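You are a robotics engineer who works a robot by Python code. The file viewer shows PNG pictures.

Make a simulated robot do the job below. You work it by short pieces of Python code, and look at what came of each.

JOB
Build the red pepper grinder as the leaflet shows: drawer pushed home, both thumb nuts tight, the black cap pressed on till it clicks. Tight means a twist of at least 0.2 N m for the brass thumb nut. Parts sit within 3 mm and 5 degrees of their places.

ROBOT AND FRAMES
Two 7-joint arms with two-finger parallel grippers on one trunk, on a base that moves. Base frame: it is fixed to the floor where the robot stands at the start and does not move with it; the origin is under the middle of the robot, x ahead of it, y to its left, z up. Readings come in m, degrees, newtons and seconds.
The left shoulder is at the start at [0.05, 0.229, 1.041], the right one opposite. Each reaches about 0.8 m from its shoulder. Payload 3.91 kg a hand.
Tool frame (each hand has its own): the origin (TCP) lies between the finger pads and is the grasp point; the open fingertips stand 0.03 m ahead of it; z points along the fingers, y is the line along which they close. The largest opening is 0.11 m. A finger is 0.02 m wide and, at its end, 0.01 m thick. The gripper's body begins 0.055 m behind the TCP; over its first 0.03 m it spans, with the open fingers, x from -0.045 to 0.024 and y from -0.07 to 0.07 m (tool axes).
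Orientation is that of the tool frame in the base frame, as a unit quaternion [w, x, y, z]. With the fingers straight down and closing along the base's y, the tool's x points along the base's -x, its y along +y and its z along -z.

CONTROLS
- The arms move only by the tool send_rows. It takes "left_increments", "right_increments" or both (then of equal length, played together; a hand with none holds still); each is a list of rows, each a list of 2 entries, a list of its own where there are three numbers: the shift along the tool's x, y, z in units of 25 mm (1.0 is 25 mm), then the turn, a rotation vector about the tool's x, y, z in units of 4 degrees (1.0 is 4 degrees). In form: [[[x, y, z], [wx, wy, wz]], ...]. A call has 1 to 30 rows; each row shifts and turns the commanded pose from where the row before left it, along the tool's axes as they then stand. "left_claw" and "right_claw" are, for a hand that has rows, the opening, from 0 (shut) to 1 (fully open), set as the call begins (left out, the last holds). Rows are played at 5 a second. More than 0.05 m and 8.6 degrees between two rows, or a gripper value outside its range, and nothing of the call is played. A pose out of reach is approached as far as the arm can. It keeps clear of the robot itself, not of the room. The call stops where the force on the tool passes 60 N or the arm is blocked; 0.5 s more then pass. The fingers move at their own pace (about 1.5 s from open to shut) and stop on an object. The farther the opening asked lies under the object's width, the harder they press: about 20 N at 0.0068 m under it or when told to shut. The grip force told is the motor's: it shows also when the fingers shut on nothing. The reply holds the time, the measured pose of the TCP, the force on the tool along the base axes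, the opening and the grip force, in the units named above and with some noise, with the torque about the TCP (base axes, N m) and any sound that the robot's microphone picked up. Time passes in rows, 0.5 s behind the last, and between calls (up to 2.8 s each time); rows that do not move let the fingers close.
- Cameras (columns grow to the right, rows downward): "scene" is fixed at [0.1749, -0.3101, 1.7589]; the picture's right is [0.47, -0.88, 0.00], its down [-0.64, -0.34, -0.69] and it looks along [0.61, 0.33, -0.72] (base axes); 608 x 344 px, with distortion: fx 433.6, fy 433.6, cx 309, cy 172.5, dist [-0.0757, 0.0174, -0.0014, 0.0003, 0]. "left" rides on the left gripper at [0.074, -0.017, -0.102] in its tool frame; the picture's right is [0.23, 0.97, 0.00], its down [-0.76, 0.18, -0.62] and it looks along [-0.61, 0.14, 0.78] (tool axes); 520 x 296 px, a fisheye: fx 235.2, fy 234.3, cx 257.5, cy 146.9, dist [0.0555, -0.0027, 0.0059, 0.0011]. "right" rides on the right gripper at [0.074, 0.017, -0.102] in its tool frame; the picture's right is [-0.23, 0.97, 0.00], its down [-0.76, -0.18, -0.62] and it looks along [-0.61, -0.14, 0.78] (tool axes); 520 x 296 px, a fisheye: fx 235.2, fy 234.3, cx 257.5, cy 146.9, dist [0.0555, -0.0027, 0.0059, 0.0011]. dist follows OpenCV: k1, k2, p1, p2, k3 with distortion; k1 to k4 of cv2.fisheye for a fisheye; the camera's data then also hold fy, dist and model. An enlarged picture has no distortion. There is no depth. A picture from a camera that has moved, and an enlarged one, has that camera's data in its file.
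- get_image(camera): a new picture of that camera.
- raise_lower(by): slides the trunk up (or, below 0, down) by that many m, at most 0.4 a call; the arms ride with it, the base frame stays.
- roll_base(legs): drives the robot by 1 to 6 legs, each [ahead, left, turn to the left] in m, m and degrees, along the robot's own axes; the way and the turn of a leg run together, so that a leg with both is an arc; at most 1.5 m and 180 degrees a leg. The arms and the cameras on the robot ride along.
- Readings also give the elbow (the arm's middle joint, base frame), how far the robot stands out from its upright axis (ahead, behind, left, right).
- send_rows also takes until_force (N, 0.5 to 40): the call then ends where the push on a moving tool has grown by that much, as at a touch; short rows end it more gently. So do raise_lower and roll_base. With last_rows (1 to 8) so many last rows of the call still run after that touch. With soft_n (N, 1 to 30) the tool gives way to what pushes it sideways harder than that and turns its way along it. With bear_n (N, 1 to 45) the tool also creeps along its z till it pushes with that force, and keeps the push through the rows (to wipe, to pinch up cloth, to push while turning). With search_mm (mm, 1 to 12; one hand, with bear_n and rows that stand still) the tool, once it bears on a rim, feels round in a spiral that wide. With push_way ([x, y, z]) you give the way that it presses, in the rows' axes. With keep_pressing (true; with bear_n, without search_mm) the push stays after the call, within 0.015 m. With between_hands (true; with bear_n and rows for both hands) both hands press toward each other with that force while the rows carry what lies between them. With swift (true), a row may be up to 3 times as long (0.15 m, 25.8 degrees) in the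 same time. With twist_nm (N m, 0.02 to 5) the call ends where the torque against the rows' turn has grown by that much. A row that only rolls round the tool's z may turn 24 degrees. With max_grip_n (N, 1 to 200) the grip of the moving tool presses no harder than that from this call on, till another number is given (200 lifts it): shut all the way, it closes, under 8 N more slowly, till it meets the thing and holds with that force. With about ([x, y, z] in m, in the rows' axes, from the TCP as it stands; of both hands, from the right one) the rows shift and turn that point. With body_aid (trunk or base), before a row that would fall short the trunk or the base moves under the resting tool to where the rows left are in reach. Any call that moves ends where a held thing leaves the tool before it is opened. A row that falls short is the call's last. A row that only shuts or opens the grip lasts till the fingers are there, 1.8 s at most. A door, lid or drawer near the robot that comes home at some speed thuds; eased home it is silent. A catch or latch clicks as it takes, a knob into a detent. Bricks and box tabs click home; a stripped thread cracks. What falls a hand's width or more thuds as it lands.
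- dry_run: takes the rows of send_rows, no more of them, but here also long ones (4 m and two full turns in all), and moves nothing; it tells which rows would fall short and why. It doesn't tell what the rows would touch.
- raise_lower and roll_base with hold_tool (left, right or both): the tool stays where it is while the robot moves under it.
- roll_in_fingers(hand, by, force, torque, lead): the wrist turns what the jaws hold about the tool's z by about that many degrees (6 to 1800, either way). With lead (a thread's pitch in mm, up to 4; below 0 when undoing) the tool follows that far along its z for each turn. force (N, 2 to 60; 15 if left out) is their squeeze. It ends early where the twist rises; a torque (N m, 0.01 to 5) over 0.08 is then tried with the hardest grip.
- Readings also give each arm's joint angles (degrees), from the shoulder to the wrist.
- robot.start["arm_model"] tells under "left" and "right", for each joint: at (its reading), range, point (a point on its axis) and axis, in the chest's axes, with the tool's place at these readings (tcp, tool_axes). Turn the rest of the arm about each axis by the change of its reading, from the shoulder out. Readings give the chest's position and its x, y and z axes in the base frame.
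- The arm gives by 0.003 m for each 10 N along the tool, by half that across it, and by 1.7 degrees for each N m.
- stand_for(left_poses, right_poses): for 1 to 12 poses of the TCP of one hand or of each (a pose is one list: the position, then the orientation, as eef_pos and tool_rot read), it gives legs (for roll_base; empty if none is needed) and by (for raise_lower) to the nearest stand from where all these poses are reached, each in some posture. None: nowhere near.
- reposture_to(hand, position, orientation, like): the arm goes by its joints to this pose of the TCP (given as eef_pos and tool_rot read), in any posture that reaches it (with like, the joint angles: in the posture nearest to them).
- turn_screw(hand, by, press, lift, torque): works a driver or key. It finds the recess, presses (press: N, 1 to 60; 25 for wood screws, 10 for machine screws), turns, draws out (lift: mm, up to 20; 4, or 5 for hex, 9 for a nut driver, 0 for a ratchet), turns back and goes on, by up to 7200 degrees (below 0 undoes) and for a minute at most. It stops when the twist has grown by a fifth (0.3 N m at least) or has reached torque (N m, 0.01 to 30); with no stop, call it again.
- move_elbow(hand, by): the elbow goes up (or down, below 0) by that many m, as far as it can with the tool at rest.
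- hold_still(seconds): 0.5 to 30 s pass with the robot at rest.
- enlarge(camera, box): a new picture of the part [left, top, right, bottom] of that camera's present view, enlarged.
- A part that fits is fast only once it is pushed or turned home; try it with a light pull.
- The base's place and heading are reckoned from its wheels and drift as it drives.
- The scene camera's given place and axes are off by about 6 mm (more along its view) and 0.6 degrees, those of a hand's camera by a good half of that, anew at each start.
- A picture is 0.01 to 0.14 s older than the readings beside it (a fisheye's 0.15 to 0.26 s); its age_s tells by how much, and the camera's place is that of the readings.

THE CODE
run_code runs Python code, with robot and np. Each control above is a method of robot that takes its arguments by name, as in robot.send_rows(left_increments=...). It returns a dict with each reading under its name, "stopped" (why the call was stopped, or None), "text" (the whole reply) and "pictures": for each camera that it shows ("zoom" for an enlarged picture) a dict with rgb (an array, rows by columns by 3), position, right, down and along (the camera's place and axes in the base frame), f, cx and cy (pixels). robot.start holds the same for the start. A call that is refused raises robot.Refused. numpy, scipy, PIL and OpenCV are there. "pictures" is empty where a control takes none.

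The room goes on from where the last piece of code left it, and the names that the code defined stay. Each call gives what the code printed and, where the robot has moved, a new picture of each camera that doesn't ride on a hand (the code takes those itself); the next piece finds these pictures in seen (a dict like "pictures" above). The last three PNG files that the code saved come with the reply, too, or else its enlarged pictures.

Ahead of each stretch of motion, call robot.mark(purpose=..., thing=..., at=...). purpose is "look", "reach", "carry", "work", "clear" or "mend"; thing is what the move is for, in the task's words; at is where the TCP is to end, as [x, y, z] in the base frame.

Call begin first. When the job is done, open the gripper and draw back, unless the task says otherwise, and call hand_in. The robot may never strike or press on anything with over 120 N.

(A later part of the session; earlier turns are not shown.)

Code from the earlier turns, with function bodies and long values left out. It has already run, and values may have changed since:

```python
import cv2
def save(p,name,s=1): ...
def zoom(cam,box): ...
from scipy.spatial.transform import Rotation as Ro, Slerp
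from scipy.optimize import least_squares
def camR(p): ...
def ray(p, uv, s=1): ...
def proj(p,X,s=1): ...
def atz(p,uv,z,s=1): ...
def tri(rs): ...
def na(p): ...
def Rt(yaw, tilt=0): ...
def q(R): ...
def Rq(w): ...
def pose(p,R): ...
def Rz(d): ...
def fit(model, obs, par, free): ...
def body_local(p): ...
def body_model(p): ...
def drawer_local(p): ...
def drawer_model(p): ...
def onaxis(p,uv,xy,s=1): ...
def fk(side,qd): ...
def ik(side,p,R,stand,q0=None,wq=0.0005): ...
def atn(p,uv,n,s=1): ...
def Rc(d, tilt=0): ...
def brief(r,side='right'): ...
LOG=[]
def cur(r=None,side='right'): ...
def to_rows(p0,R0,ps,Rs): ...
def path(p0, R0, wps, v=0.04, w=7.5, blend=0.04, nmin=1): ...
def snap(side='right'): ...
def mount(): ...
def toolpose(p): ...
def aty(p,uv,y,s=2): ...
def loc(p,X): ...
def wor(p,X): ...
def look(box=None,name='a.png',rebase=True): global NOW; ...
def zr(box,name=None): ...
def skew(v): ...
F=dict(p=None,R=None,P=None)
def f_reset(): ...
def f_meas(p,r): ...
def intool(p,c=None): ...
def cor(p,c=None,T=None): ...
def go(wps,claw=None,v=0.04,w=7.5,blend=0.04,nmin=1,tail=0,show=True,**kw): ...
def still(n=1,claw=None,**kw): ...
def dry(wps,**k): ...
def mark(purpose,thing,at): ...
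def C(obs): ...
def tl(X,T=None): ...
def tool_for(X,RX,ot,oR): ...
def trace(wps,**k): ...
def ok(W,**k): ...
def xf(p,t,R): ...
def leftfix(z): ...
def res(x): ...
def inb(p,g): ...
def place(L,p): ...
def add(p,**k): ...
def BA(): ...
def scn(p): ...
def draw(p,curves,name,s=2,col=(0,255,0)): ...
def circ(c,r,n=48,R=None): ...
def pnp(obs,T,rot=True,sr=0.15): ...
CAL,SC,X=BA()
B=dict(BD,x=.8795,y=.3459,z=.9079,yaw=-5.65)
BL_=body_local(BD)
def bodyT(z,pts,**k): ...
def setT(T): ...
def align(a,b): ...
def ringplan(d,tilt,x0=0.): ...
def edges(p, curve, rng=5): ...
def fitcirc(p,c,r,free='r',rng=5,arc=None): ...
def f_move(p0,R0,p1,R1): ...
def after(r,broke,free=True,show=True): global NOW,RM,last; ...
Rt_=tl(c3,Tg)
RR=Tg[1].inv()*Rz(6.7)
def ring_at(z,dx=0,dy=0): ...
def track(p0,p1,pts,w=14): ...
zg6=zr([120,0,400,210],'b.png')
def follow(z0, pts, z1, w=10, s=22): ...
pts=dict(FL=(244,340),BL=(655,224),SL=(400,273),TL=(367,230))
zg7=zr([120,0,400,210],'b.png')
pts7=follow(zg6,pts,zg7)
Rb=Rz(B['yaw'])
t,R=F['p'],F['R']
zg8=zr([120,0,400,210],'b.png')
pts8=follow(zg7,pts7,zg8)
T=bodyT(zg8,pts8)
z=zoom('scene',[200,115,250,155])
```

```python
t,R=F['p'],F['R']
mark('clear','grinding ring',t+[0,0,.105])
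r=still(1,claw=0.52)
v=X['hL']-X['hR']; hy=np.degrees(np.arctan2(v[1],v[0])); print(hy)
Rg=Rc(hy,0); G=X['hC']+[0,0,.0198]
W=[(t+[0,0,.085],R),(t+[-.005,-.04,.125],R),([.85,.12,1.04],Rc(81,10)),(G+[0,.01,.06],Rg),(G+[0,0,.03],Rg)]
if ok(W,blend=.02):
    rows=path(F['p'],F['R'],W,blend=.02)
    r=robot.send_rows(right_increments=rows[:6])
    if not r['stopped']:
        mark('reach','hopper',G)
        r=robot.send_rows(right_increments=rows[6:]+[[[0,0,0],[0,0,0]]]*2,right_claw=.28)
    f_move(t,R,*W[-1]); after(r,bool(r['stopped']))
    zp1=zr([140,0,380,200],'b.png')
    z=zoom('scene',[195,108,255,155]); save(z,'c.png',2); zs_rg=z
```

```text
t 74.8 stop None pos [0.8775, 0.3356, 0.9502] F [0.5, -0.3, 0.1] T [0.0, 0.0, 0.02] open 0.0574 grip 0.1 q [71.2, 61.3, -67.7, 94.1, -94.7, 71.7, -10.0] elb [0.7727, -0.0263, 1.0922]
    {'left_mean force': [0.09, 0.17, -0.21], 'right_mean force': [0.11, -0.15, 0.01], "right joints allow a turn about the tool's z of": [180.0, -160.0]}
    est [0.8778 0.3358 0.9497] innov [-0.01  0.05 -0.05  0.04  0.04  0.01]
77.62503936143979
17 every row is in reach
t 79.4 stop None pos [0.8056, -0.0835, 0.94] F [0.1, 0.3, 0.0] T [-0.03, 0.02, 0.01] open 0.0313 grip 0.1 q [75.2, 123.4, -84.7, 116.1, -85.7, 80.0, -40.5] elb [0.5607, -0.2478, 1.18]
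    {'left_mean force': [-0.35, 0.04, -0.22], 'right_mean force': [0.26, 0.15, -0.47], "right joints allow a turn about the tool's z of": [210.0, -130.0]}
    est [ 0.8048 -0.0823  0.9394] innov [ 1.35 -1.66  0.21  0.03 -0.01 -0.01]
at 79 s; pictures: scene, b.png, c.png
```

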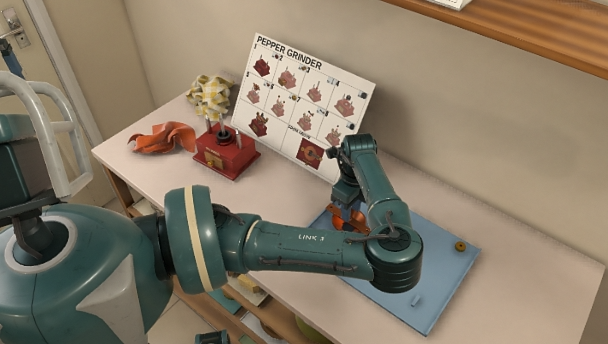

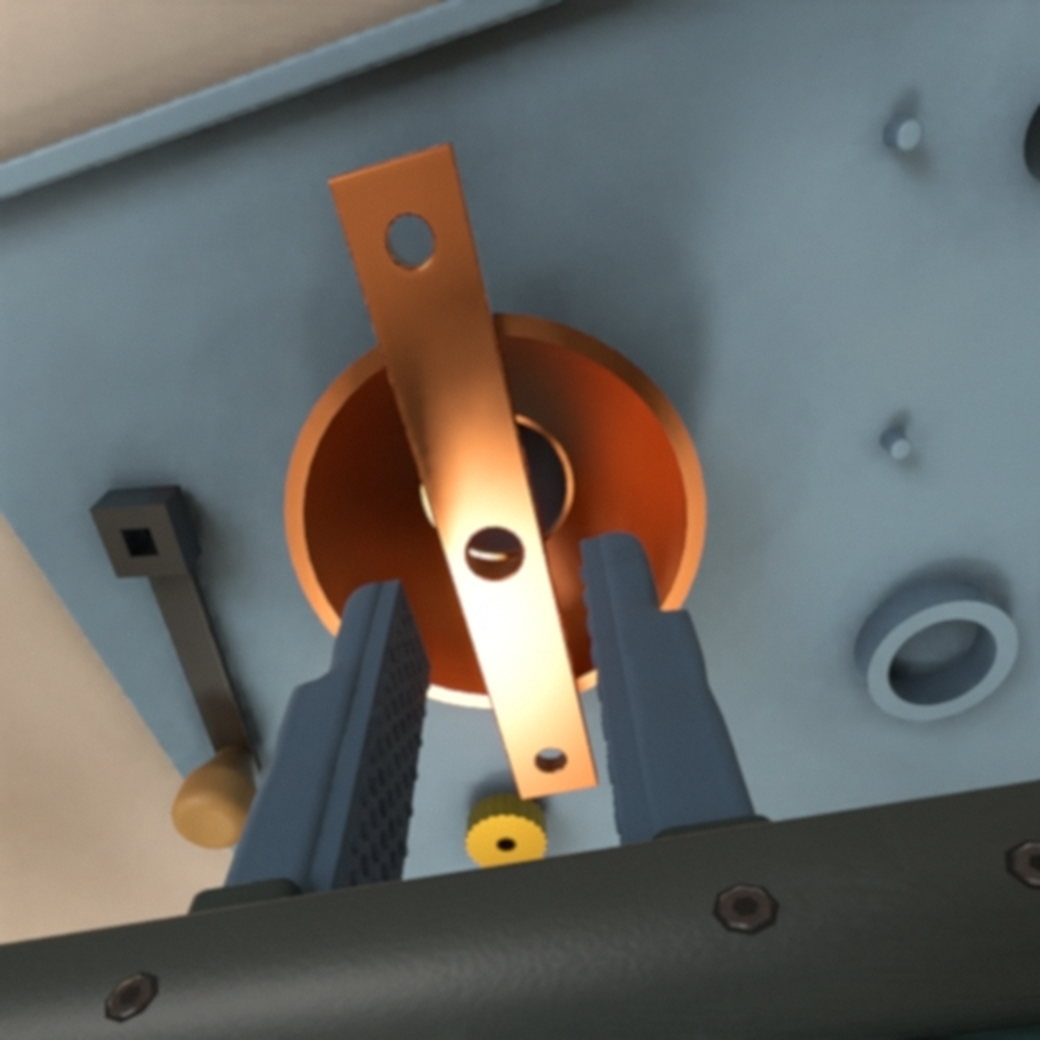

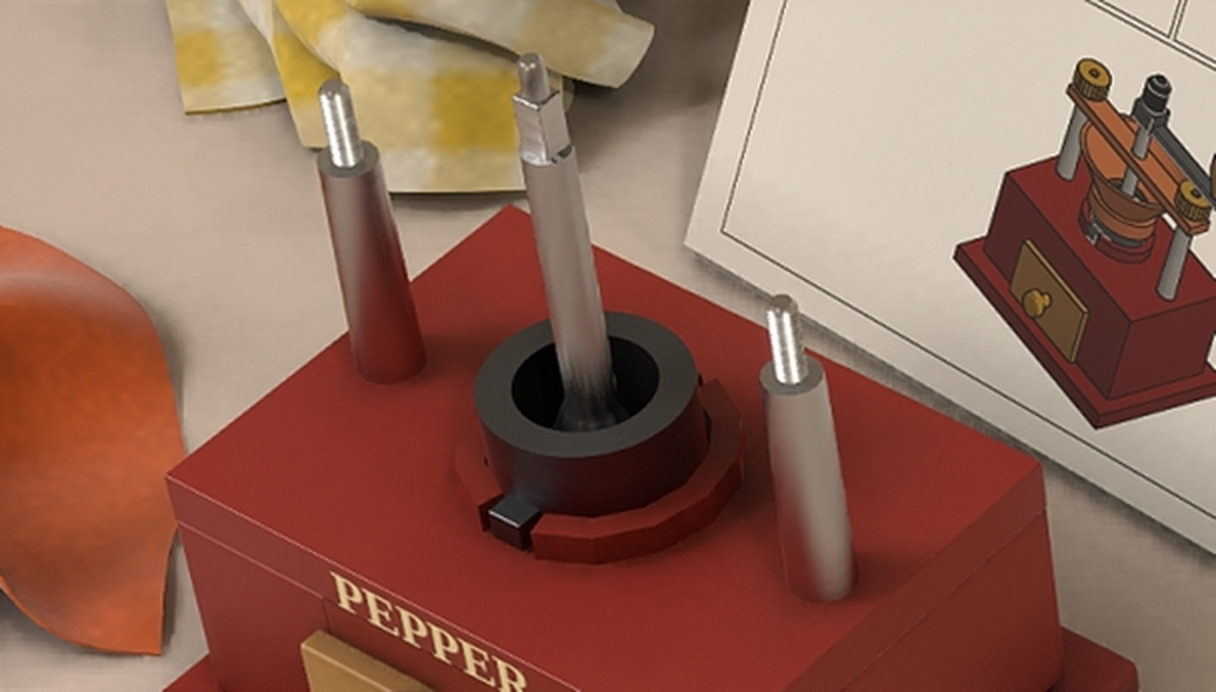

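```python
pp=dict(hL=(411,241),hC=(495,554),hR=(550,760),crank=(139,542),nutA=(506,845),peg1=(908,135),peg2=(900,449))
add(zp1,**pp)
T=pnp([(zp1,X[n],uv) for n,uv in pp.items()],NOW['T']); print(T[0]-F['p'])
pz=cor(zp1,None,T)
for n,rr in (('hL',.0037),('hC',.0055),('hR',.0037)): fitcirc(pz,X[n],rr,rng=3)
cs=[atz(pz,uv,.8896,2) for uv in [(328,182),(452,142),(598,786),(522,800)]]; print([np.linalg.norm(cs[i]-cs[i-1]).round(4) for i in range(4)])
cc=[atz(pz,uv,.8591,2) for uv in [(91,508),(165,503),(189,574),(116,578)]]; print('hub',[np.linalg.norm(cc[i]-cc[i-1]).round(4) for i in range(4)],[np.degrees(np.arctan2(*(cc[i]-cc[i-1])[[1,0]])).round(1) for i in range(4)])
if np.linalg.norm(T[0]-F['p'])<.004:
    r=go([(G+[0,0,.02],Rg),(G,Rg)],v=.008,blend=.002,tail=1,until_force=3)
    zp2=zr([140,0,380,200],'b.png')
```

```text
pnp [-0.41 -0.   -0.31  0.17  0.09  0.07] rms 0.67
[ 0.0007 -0.0015 -0.0001]
circle [ 0.8161 -0.0271  0.8894] r mm 3.9 n 72 med 0.064
circle [ 0.8044 -0.0819  0.8898] r mm 5.9 n 72 med 0.031
circle [ 0.7927 -0.1365  0.8896] r mm 3.86 n 72 med 0.06
[np.float64(0.1338), np.float64(0.02), np.float64(0.1338), np.float64(0.0194)]
hub [np.float64(0.0182), np.float64(0.0177), np.float64(0.0183), np.float64(0.0184)] [np.float64(65.9), np.float64(-21.5), np.float64(-111.9), np.float64(158.0)]
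t 81.1 stop None pos [0.8034, -0.083, 0.9082] F [0.2, 0.3, -0.5] T [-0.02, -0.02, -0.04] open 0.0313 grip 0.2 q [74.0, 122.2, -89.9, 116.1, -88.2, 74.1, -39.5] elb [0.5651, -0.2442, 1.1815]
    {"right joints allow a turn about the tool's z of": [210.0, -130.0]}
    est [ 0.8046 -0.0825  0.909 ] innov [-0.07 -0.85 -1.08  0.11  0.01  0.06]
at 81 s; pictures: scene, b.png
```

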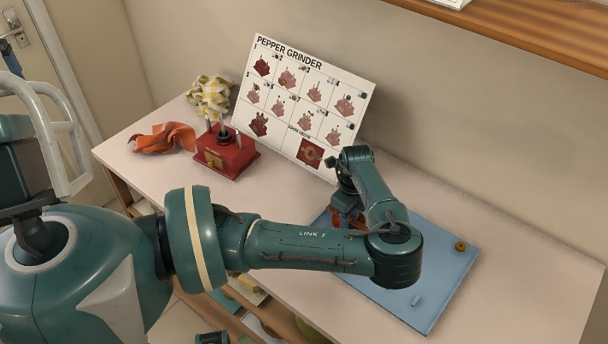

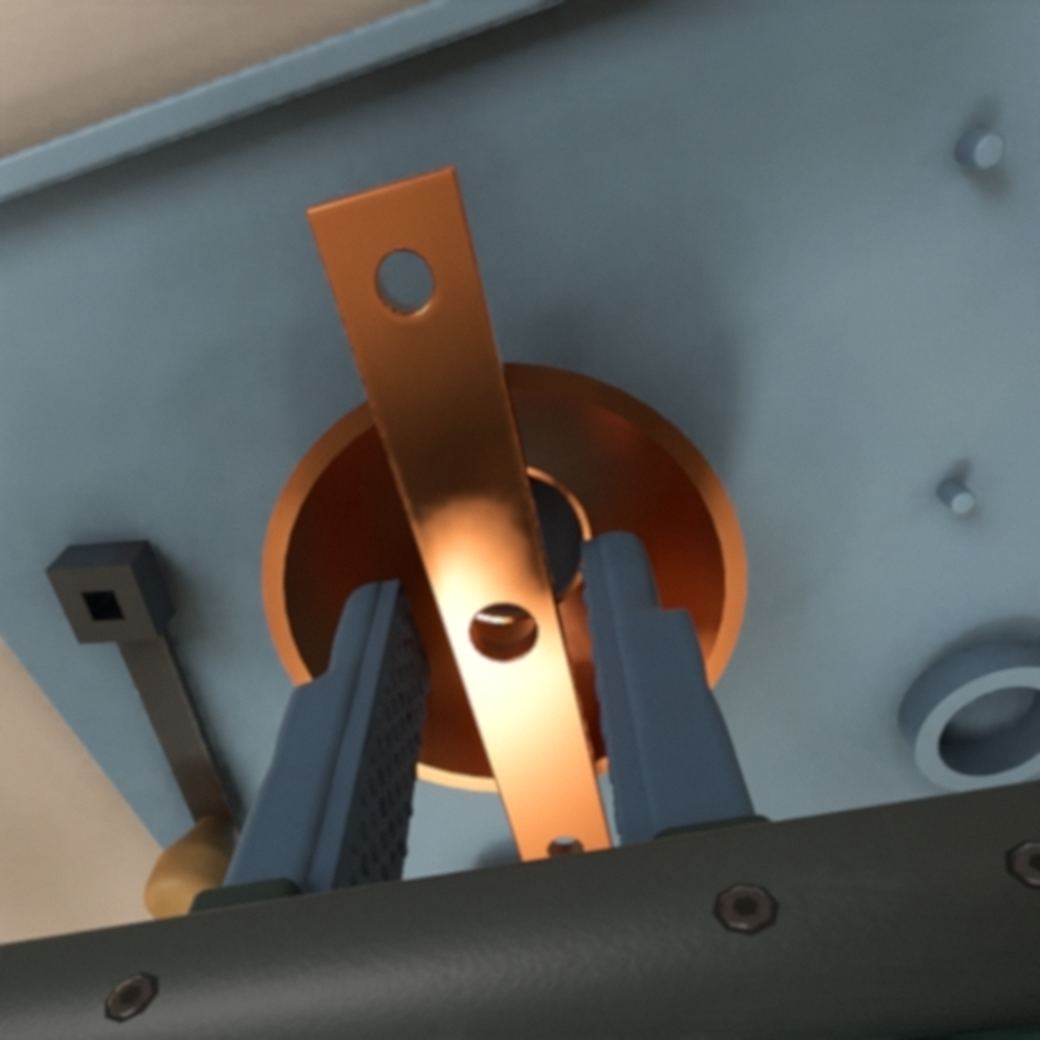

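```python
r=still(1,claw=0.0)
zp3=zr([140,0,380,200],'b.png')
pp2=dict(crank=(101,605),peg1=(986,151),peg2=(962,502)); pp3=follow(zp2,pp2,zp3); print(pp3)
add(zp2,**pp2,hL=(406,283),hC=(504,632))
T3=pnp([(zp3,X[n],uv) for n,uv in pp3.items()],NOW['T'])
pz=cor(zp3,None,T3)
a,_=fitcirc(pz,X['hL'],.0039,rng=4); b,_=fitcirc(pz,X['hC'],.0059,rng=4)
print(tl(a,T3)*1000,tl(b,T3)*1000,np.linalg.norm(a-b))
Ht=tl(b,T3); HR=T3[1].inv()*Rz(np.degrees(np.arctan2(*(a-b)[[1,0]]))-90)
def hop_at(z,dx=0,dy=0): return tool_for(wor(B,[dx,dy,z]),Rz(B['yaw']),Ht,HR)
t,R=F['p'],F['R']; e=hop_at(.156)
W=[(t+[0,0,.05],R),([.84,.06,1.03],Rc(80,0)),(e[0]+[-.01,-.11,0],e[1]),(e[0]+[0,0,.004],e[1])]
ok(W,blend=.025)
```

```text
t 81.9 stop None pos [0.8034, -0.083, 0.9083] F [0.3, 0.3, 1.1] T [0.01, 0.01, -0.03] open 0.0198 grip 20.0 q [74.0, 122.2, -89.9, 116.1, -88.1, 74.1, -39.5] elb [0.5651, -0.2442, 1.1815]
    {'left_mean force': [0.21, -0.03, 0.22], 'right_mean force': [0.26, 0.0, -0.09], "right joints allow a turn about the tool's z of": [210.0, -130.0]}
    est [ 0.8046 -0.0826  0.9088] innov [-0.13 -0.55 -0.37  0.07  0.02  0.04]
{'crank': (95, 612), 'peg1': (992, 153), 'peg2': (966, 508)}
pnp [-0.36  0.35 -1.18  0.09  0.03  0.05] rms 0.86
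circle [ 0.8158 -0.0271  0.8894] r mm 3.86 n 72 med 0.051
circle [ 0.8042 -0.0817  0.8898] r mm 5.94 n 72 med 0.034
[56.3543 -0.3527 18.3664] [ 0.5172 -0.0845 17.8609] 0.05584000837162217
15 every row is in reach
at 82 s; pictures: scene, b.png
```

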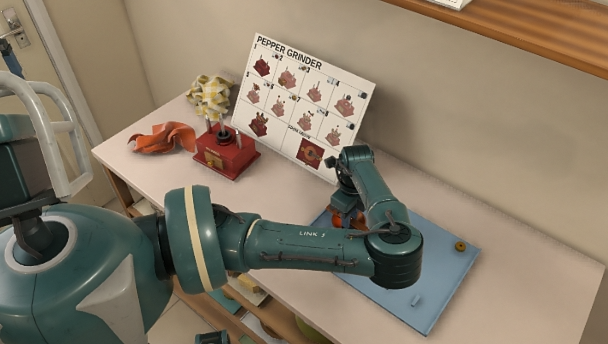

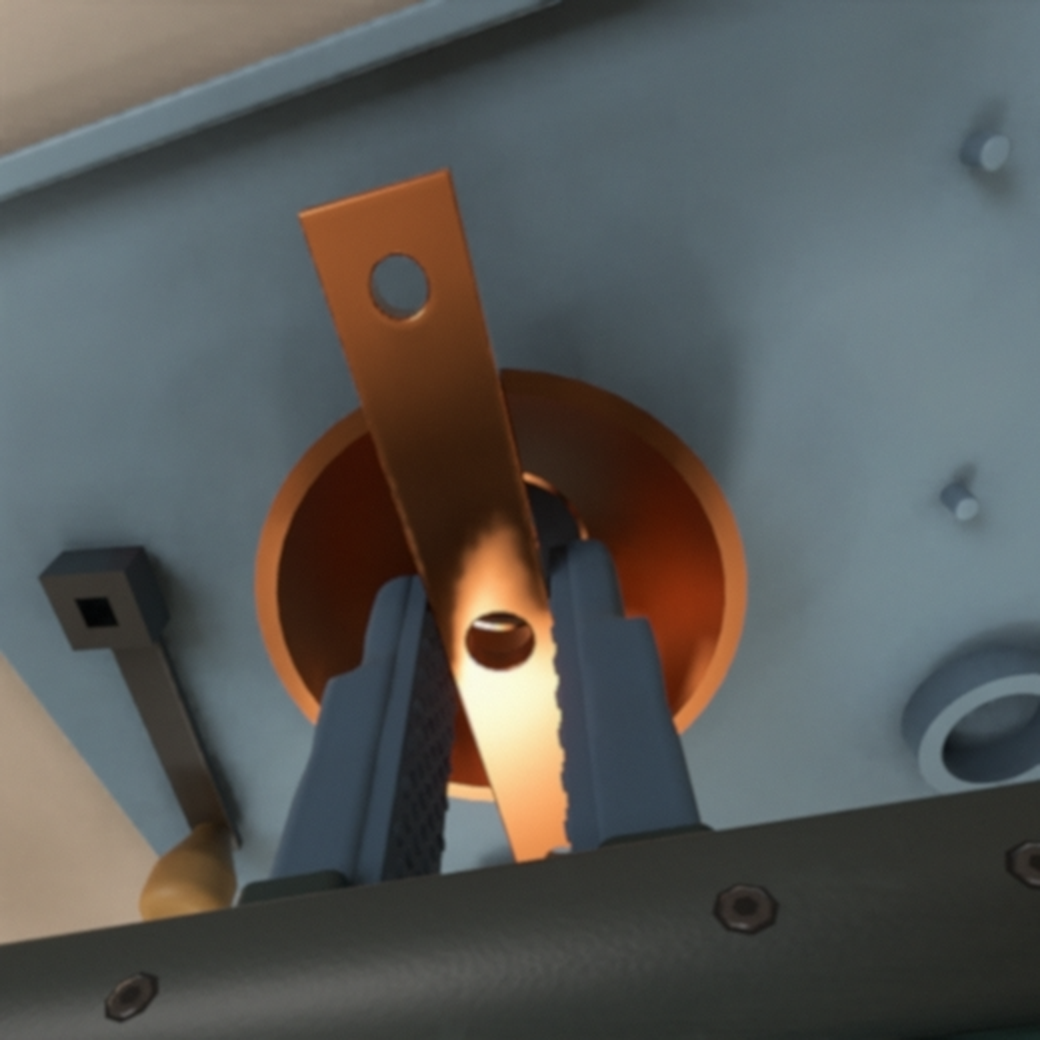

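```python
mark('carry','hopper',hop_at(.057)[0])
r=go(W,blend=.025)
if np.linalg.norm(NOW['T'][0]-W[-1][0])<.005 and not r['stopped']:
    r=go([hop_at(.15),hop_at(.110)],v=.008,blend=0,tail=2)
zp4=zr([140,0,380,200],'b.png')
zL5=leftfix(zoom('left',[20,10,125,105])); save(zL5,'c.png',2)
```

```text
t 85.5 stop None pos [0.8814, 0.3448, 1.0852] F [-0.6, 0.3, -1.4] T [0.0, -0.02, 0.01] open 0.0198 grip 19.7 q [100.8, 42.7, -82.1, 70.7, -87.2, 107.0, -10.5] elb [0.7818, 0.0763, 1.187]
    {"right joints allow a turn about the tool's z of": [180.0, -160.0]}
    est [0.8797 0.3453 1.0857] innov [ 1.73 -0.49  0.18 -0.1   0.12 -0.03]
t 87.7 stop None pos [0.8806, 0.3466, 1.0361] F [0.8, -0.3, -0.3] T [0.0, -0.02, 0.02] open 0.0198 grip 20.1 q [95.7, 44.5, -83.0, 74.4, -88.9, 101.6, -9.3] elb [0.7864, 0.0689, 1.1661]
    {'left_mean force': [0.33, -0.06, -0.25], 'right_mean force': [0.51, -0.01, -0.99], "right joints allow a turn about the tool's z of": [180.0, -160.0]}
    est [0.88   0.3458 1.0359] innov [ 1.36  1.71  0.61 -0.06  0.1  -0.06]
at 88 s; pictures: scene, b.png, c.png
```

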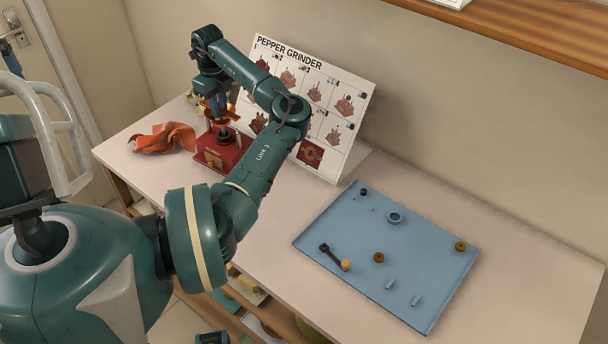

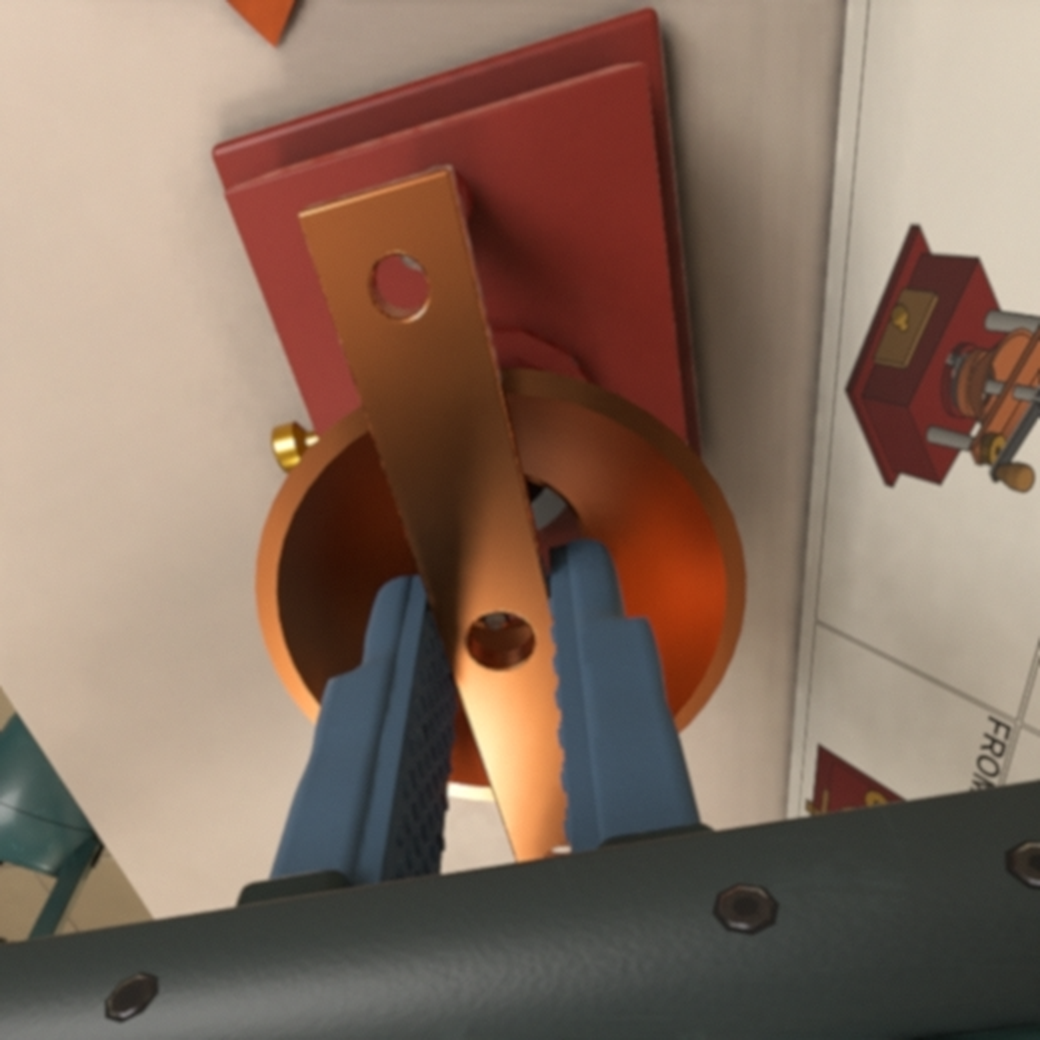

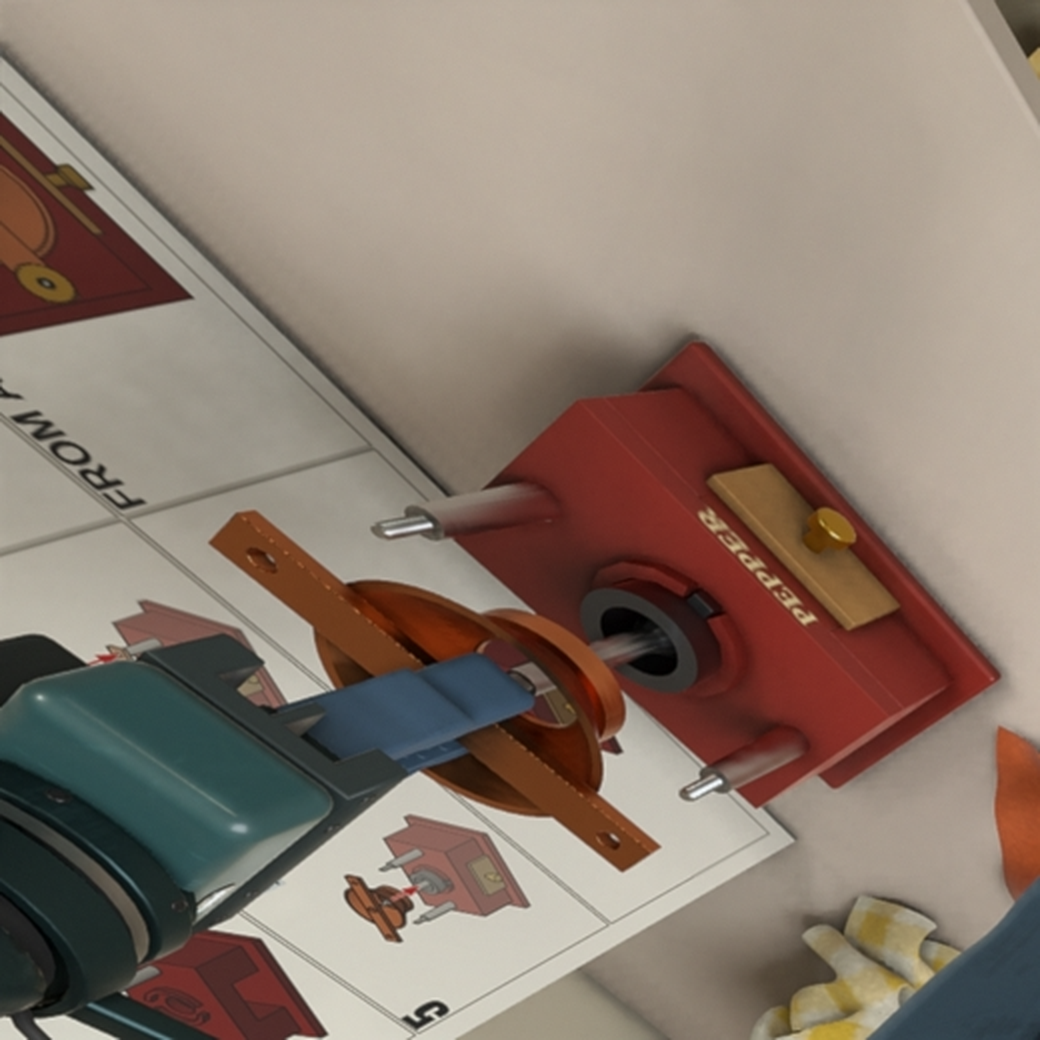

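```python
BL_['tip']=(0.0003,-0.0002,.1002)
p4=dict(FL=(224,194),BL=(646,62),tip=(496,621))
def hop_report(T):
    print('hopper',loc(B,T[0]+T[1].apply(Ht))*1000,(Rz(-B['yaw'])*T[1]*HR).as_rotvec(degrees=True),'cmd',loc(B,F['p']+F['R'].apply(Ht))*1000,(Rz(-B['yaw'])*F['R']*HR).as_rotvec(degrees=True))
T=bodyT(zp4,p4); hop_report(T)
def reg(p,pts):
    # move a far camera so that it fits the body's points
    Xw=np.array([wor(B,BL_[n]) for n in pts]); uv=np.array(list(pts.values())); c=Xw.mean(0)
    def mk(d):
        R=Ro.from_rotvec(d[3:],degrees=True); return xf(p,c-R.apply(c)+d[:3]/1000,R)
    s=least_squares(lambda d: np.r_[(proj(mk(d),Xw,2)-uv).ravel(),d[3:]/.5],np.zeros(6)); print('reg',s.x.round(2),np.sqrt(np.mean(s.fun**2)).round(2)); return mk(s.x)
pL=reg(zL5,dict(FR=(579,400),FL=(888,722),BL=(760,808),SL=(714,782),SR=(424,522),TL=(686,794),TR=(378,529)))
print([loc(B,atz(pL,uv,(T[0]+T[1].apply(Ht))[2],2))*1000 for uv in [(261,560),(608,838)]])
z=zr([200,10,310,130],'a.png')
```

```text
pnp [ 1.21  0.83  0.08 -0.01  0.07 -0.15] rms 0.61
hopper [  1.5083   1.438  110.2088] [-0.0244  0.0921 -0.1758] cmd [  0.4102   0.499  110.1323] [-0.0106  0.0222 -0.0217]
reg [ 2.12  2.67 -3.22 -0.07 -0.55 -0.35] 1.8
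[array([  1.1566, -54.4955, 110.2088]), array([ -0.4508,  57.0253, 110.2088])]
at 88 s; pictures: a.png
```

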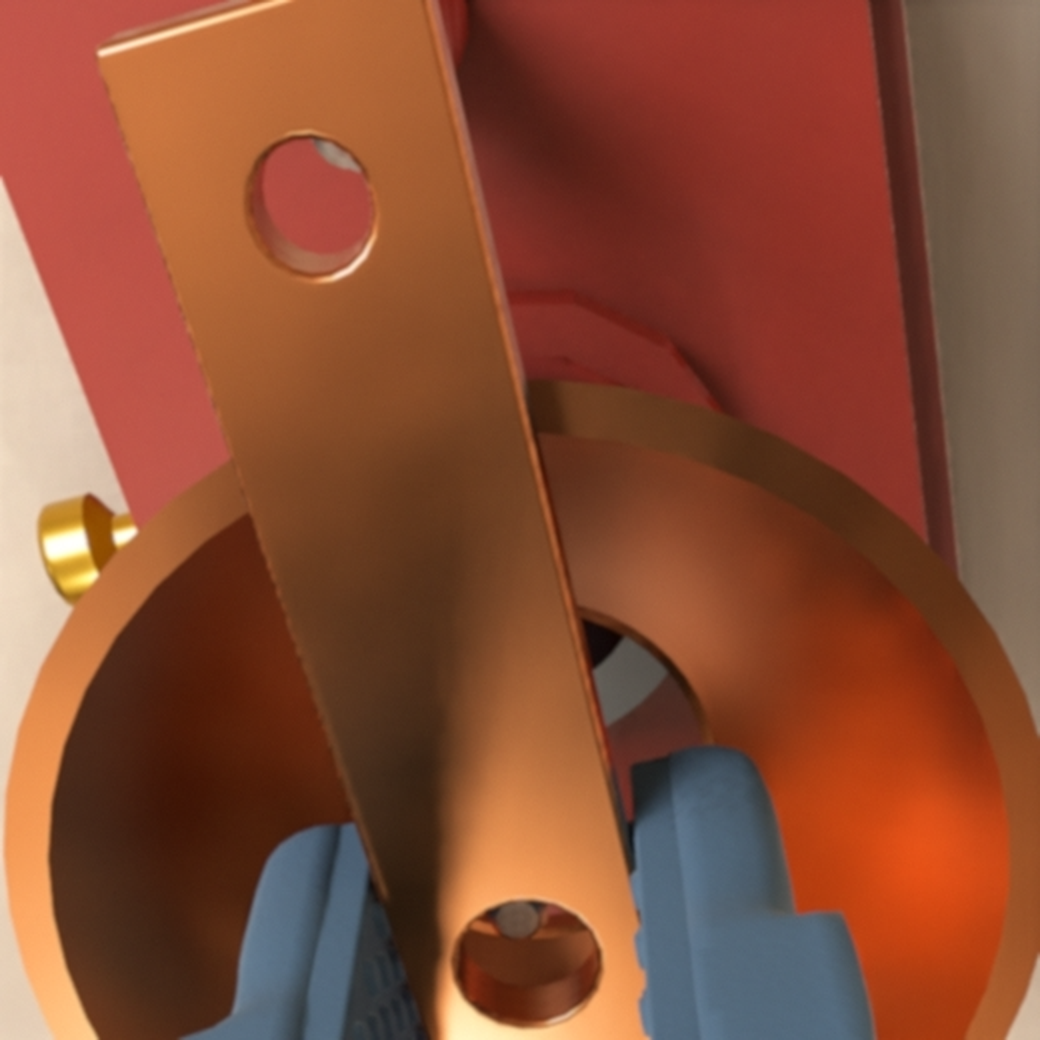

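```python
F['p']=F['p']+.8*(T[0]-F['p']); F['P']=np.diag([.0004**2]*3+[np.radians(.07)**2]*3)
r=go([hop_at(.102,.0002,-.0001),hop_at(.0785,.0001,0)],v=.003,blend=0,tail=1,until_force=1.8)
zp5=zr([140,0,380,200],'b.png'); zp5b=zr([190,10,320,150],'a.png')
zL5=leftfix(zoom('left',[20,10,125,105])); save(zL5,'c.png',2)
```

```text
t 90.5 stop stopped in row 11 (right hand): the force on the tool changed by as much as was asked; the commanded pose now lies on the row's line, as far along as the tool got pos [0.8795, 0.3447, 1.0132] F [0.0, -0.1, 0.2] T [0.0, -0.01, 0.02] open 0.0198 grip 19.5 q [93.3, 45.6, -83.4, 76.5, -89.7, 99.1, -8.6] elb [0.7864, 0.0636, 1.158]
    {"right joints allow a turn about the tool's z of": [180.0, -160.0], 'stopped in row 11 (right hand)': "the force on the tool changed by as much as was asked; the commanded pose now lies on the row's line, as far along as the tool got"}
    est [0.8789 0.3443 1.0129] innov [0. 0. 0. 0. 0. 0.]
at 90 s; pictures: scene, b.png, a.png, c.png
```

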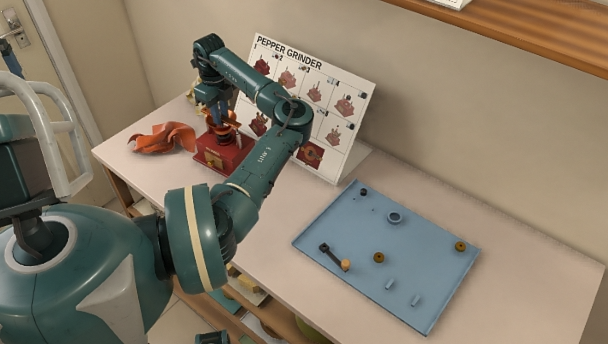

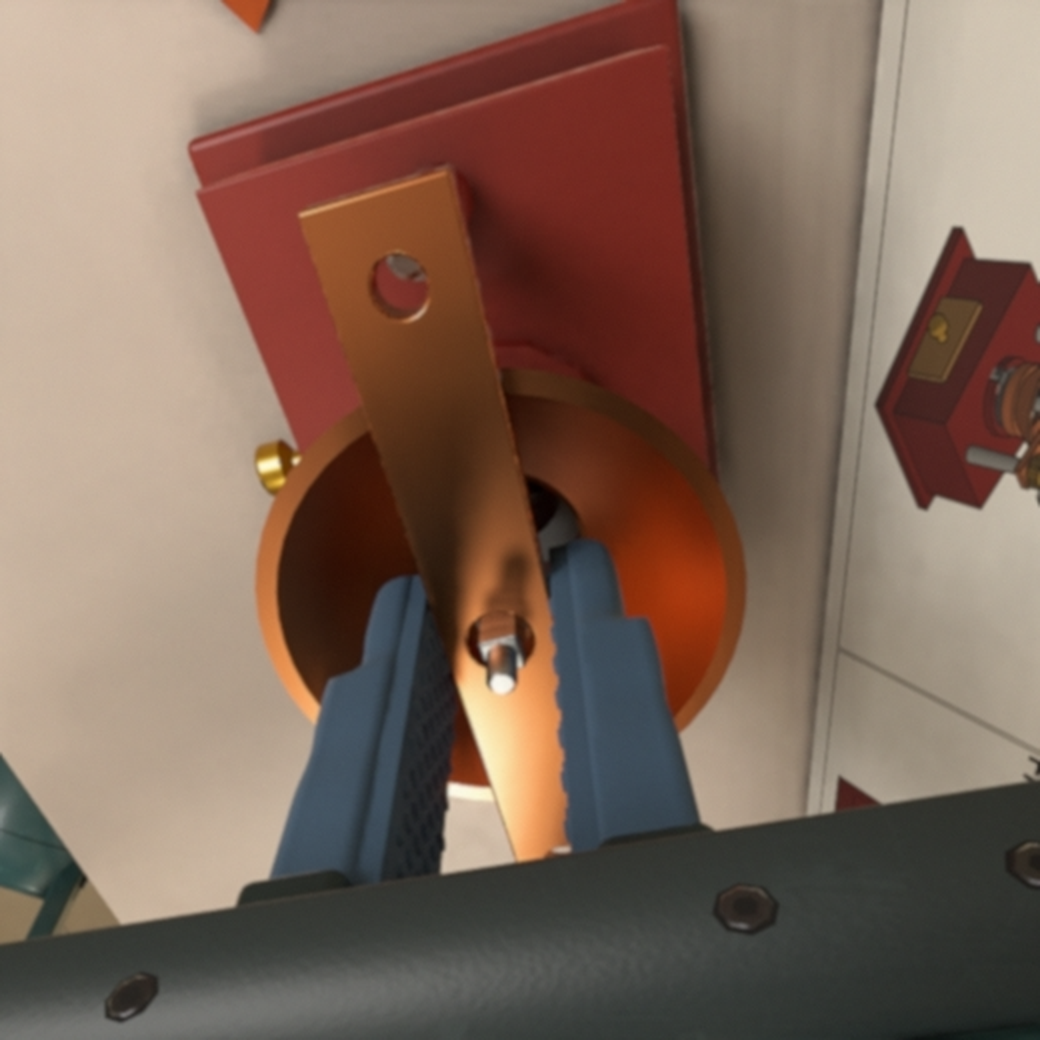

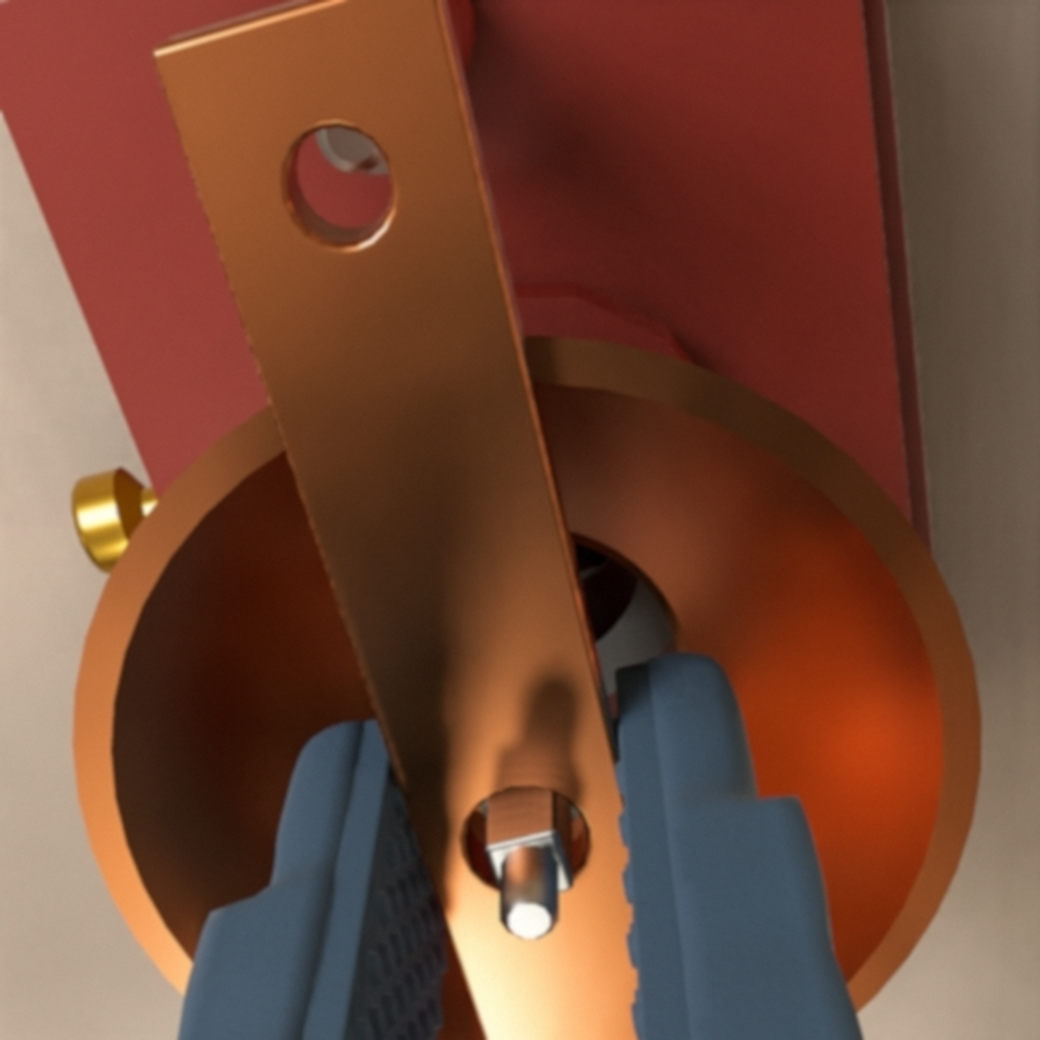

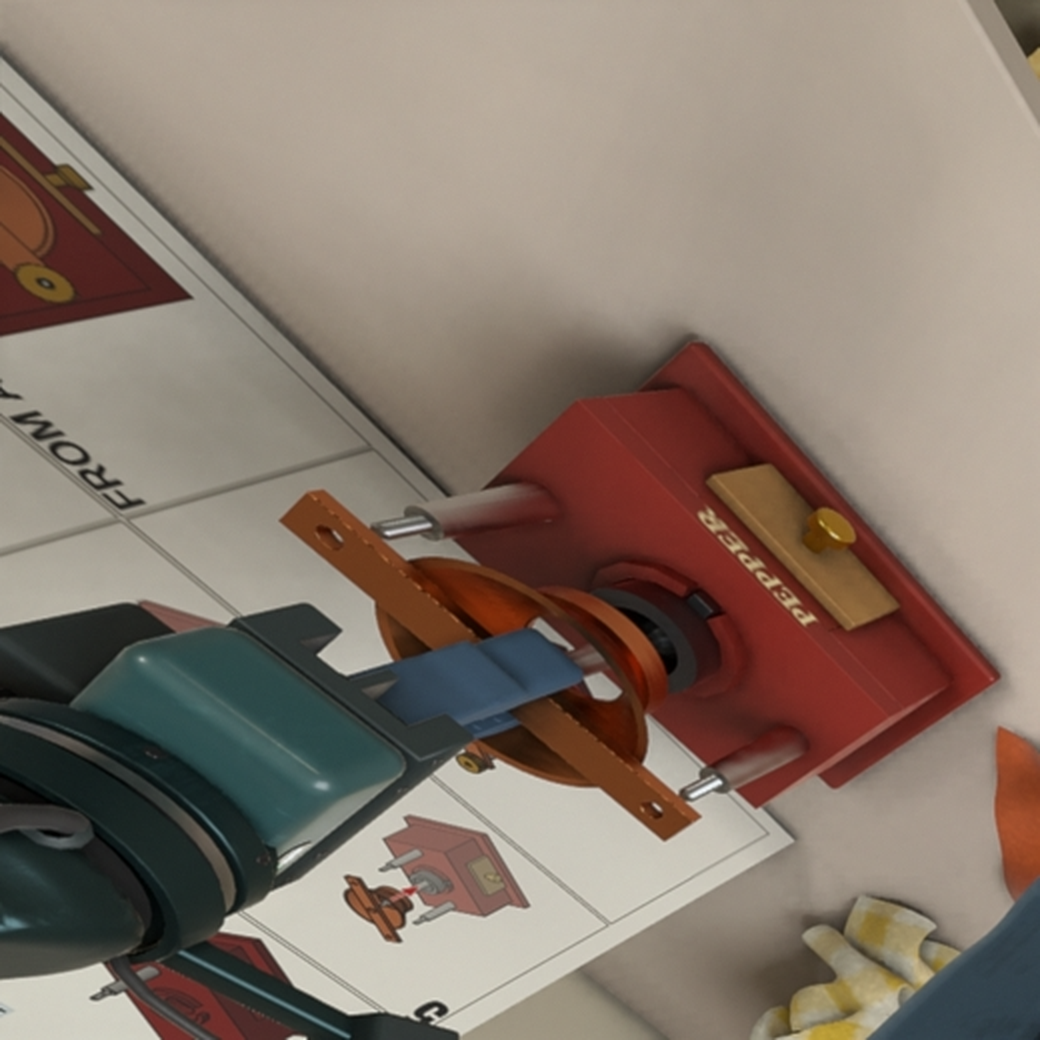

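```python
T=pnp([(zp5,wor(B,BL_['FL']),(196,192)),(zp5,wor(B,BL_['BL']),(666,43)),(zp5b,wor(B,BL_['tip']),(529,920)),(zp5b,wor(B,BL_['TL']),(350,137))],NOW['T']); hop_report(T)
pL=reg(zL5,dict(FR=(579,400),FL=(888,722),BL=(760,808),SL=(714,782),SR=(424,522),TL=(686,794),TR=(378,529)))
print([loc(B,atz(pL,uv,(T[0]+T[1].apply(Ht))[2],2))*1000 for uv in [(328,537),(651,809)]])
pz=cor(zp5b,None,T)
for a,b in ((0,.0059),(.056,.0039)):
    c,_=fitcirc(pz,T[0]+T[1].apply(Ht+HR.apply([0,a,0])),b,rng=4); print(loc(B,c)*1000)
print([loc(B,atz(pz,uv,B['z']+.0905,2))*1000 for uv in [(487,845),(554,829),(571,886)]])
z=zoom('scene',[195,95,255,155]); save(z,'c.png',2); zs9=z
pS=reg(scn(zs_rg),dict(FL=(166,475),BL=(509,204),BR=(1041,460),SL=(347,160),SR=(792,377),TL=(332,86),TR=(781,302)))
for n,uv in dict(tip=(530,60),sqtop=(536,96),shoulder=(548,153)).items(): z_,off=onaxis(pS,uv,wor(B,[0,0,0]),2); print(n,z_-B['z'],off)
```

```text
pnp [ 0.53  0.77  0.09 -0.25  0.06 -0.38] rms 1.37
hopper [-0.1046 -0.364  87.2738] [-0.3385  0.1131 -0.4565] cmd [-0.5459 -1.1071 87.1846] [-0.0865  0.0763 -0.0723]
reg [ 2.14  2.64 -3.18 -0.07 -0.55 -0.35] 1.8
[array([ -0.9609, -56.7208,  87.2738]), array([-1.681 , 54.9697, 87.2738])]
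circle [0.8794 0.3455 0.9952] r mm 6.06 n 62 med 0.035
[-0.0598 -0.3983 87.2738]
circle [0.8854 0.4011 0.9948] r mm 3.94 n 71 med 0.033
[ 0.4318 55.5553 86.9425]
[array([-3.0071,  2.1097, 90.5   ]), array([ 3.2898,  2.3012, 90.5   ]), array([ 3.3511, -4.0647, 90.5   ])]
reg [-1.61 -1.72  1.84 -0.09  0.01 -0.05] 0.6
tip 0.10174205201131092 -0.00032045885999950317
sqtop 0.09327388072930021 -0.00019774177600812
shoulder 0.07959090225868881 -0.00045438677734126946
at 90 s; pictures: c.png
```

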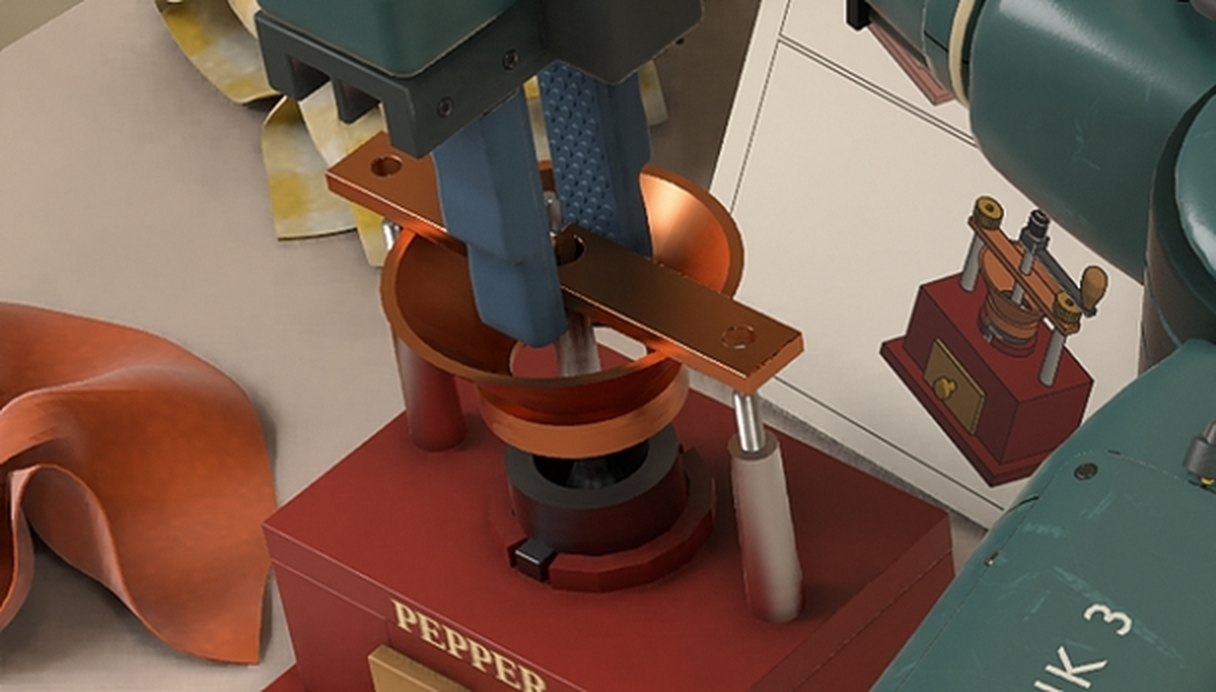

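```python
BL_['tip']=(0.0003,-0.0002,.1017)
SP=dict(FL=(166,475),BL=(509,204),BR=(1041,460),SL=(347,160),SR=(792,377),TL=(332,86),TR=(781,302))
def like(p,ref0,ref1):
    R=Ro.from_matrix(camR(ref1))*Ro.from_matrix(camR(ref0)).inv(); o=xf(p,np.zeros(3),R); o['position']=ref1['position']; return o
def sreg(z): return like(z,zs_rg,pS)
T=pnp([(zp5,wor(B,BL_['FL']),(196,192)),(zp5,wor(B,BL_['BL']),(666,43)),(zp5b,wor(B,BL_['tip']),(529,920)),(zp5b,wor(B,BL_['TL']),(350,137))],NOW['T']); hop_report(T)
pz=cor(zp5b,None,T)
a,e1=tri([ray(sreg(zs9),(386,165),2),ray(pL,(651,809),2)]); b,e2=tri([ray(sreg(zs9),(739,336),2),ray(pL,(328,537),2)]); print(loc(B,a)*1000,e1,loc(B,b)*1000,e2)
a,e1=tri([ray(sreg(zs9),(386,165),2),ray(pz,(341,186),2)]); print(loc(B,a)*1000,e1)
print([loc(B,atz(sreg(zs9),uv,B['z']+.0868,2))*1000 for uv in [(386,165),(739,336)]])
print([loc(B,atz(pz,uv,B['z']+.0933,2))*1000 for uv in [(487,845),(554,829),(571,886)]])
```

```text
pnp [ 0.64  0.99  1.78 -0.36  0.07 -0.45] rms 1.78
hopper [-0.0109 -0.1688 88.9607] [-0.4554  0.1133 -0.5272] cmd [-0.5459 -1.1071 87.1846] [-0.0865  0.0763 -0.0723]
[ 0.0945 54.9211 86.3876] [0.5, 0.5] [ -0.0337 -57.0607  86.3871] [0.1, 0.1]
[ 0.6465 55.3626 86.4513] [0.1, 0.1]
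[array([ 0.3946, 54.9712, 86.8   ]), array([ -0.4563, -57.4661,  86.8   ])]
[array([-2.6856,  2.9989, 93.3   ]), array([ 3.5518,  3.1811, 93.3   ]), array([ 3.6029, -3.133 , 93.3   ])]
at 90 s; pictures: none, as the robot has not moved
```

```python
t,R=F['p'],F['R']; Rn=Rz(.25)*R
r=go([(t+Rb.apply([.0002,.0009,.0002]),Rn),(t+Rb.apply([.0002,.0009,-.033]),Rn)],v=.0014,blend=0,until_force=3.5)
print(loc(B,F['p']+F['R'].apply(Ht))*1000)
zp6=zr([140,0,380,200],'b.png'); zp6b=zr([190,10,320,150],'a.png')
z=zoom('scene',[195,95,255,155]); save(z,'c.png',2); zs9=z
```

```text
t 92.0 stop stopped in row 5 (right hand): the force on the tool changed by as much as was asked; the commanded pose now lies on the row's line, as far along as the tool got pos [0.8784, 0.3455, 1.0141] F [-0.3, -0.5, 0.2] T [0.03, -0.02, -0.01] open 0.0198 grip 19.5 q [93.2, 45.5, -83.4, 76.4, -89.8, 99.1, -8.5] elb [0.7875, 0.064, 1.1544]
    {"right joints allow a turn about the tool's z of": [180.0, -160.0], 'stopped in row 5 (right hand)': "the force on the tool changed by as much as was asked; the commanded pose now lies on the row's line, as far along as the tool got"}
    est [0.8784 0.3458 1.0139] innov [0. 0. 0. 0. 0. 0.]
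[-1.2473  0.3813 88.1636]
at 92 s; pictures: scene, b.png, a.png, c.png
```

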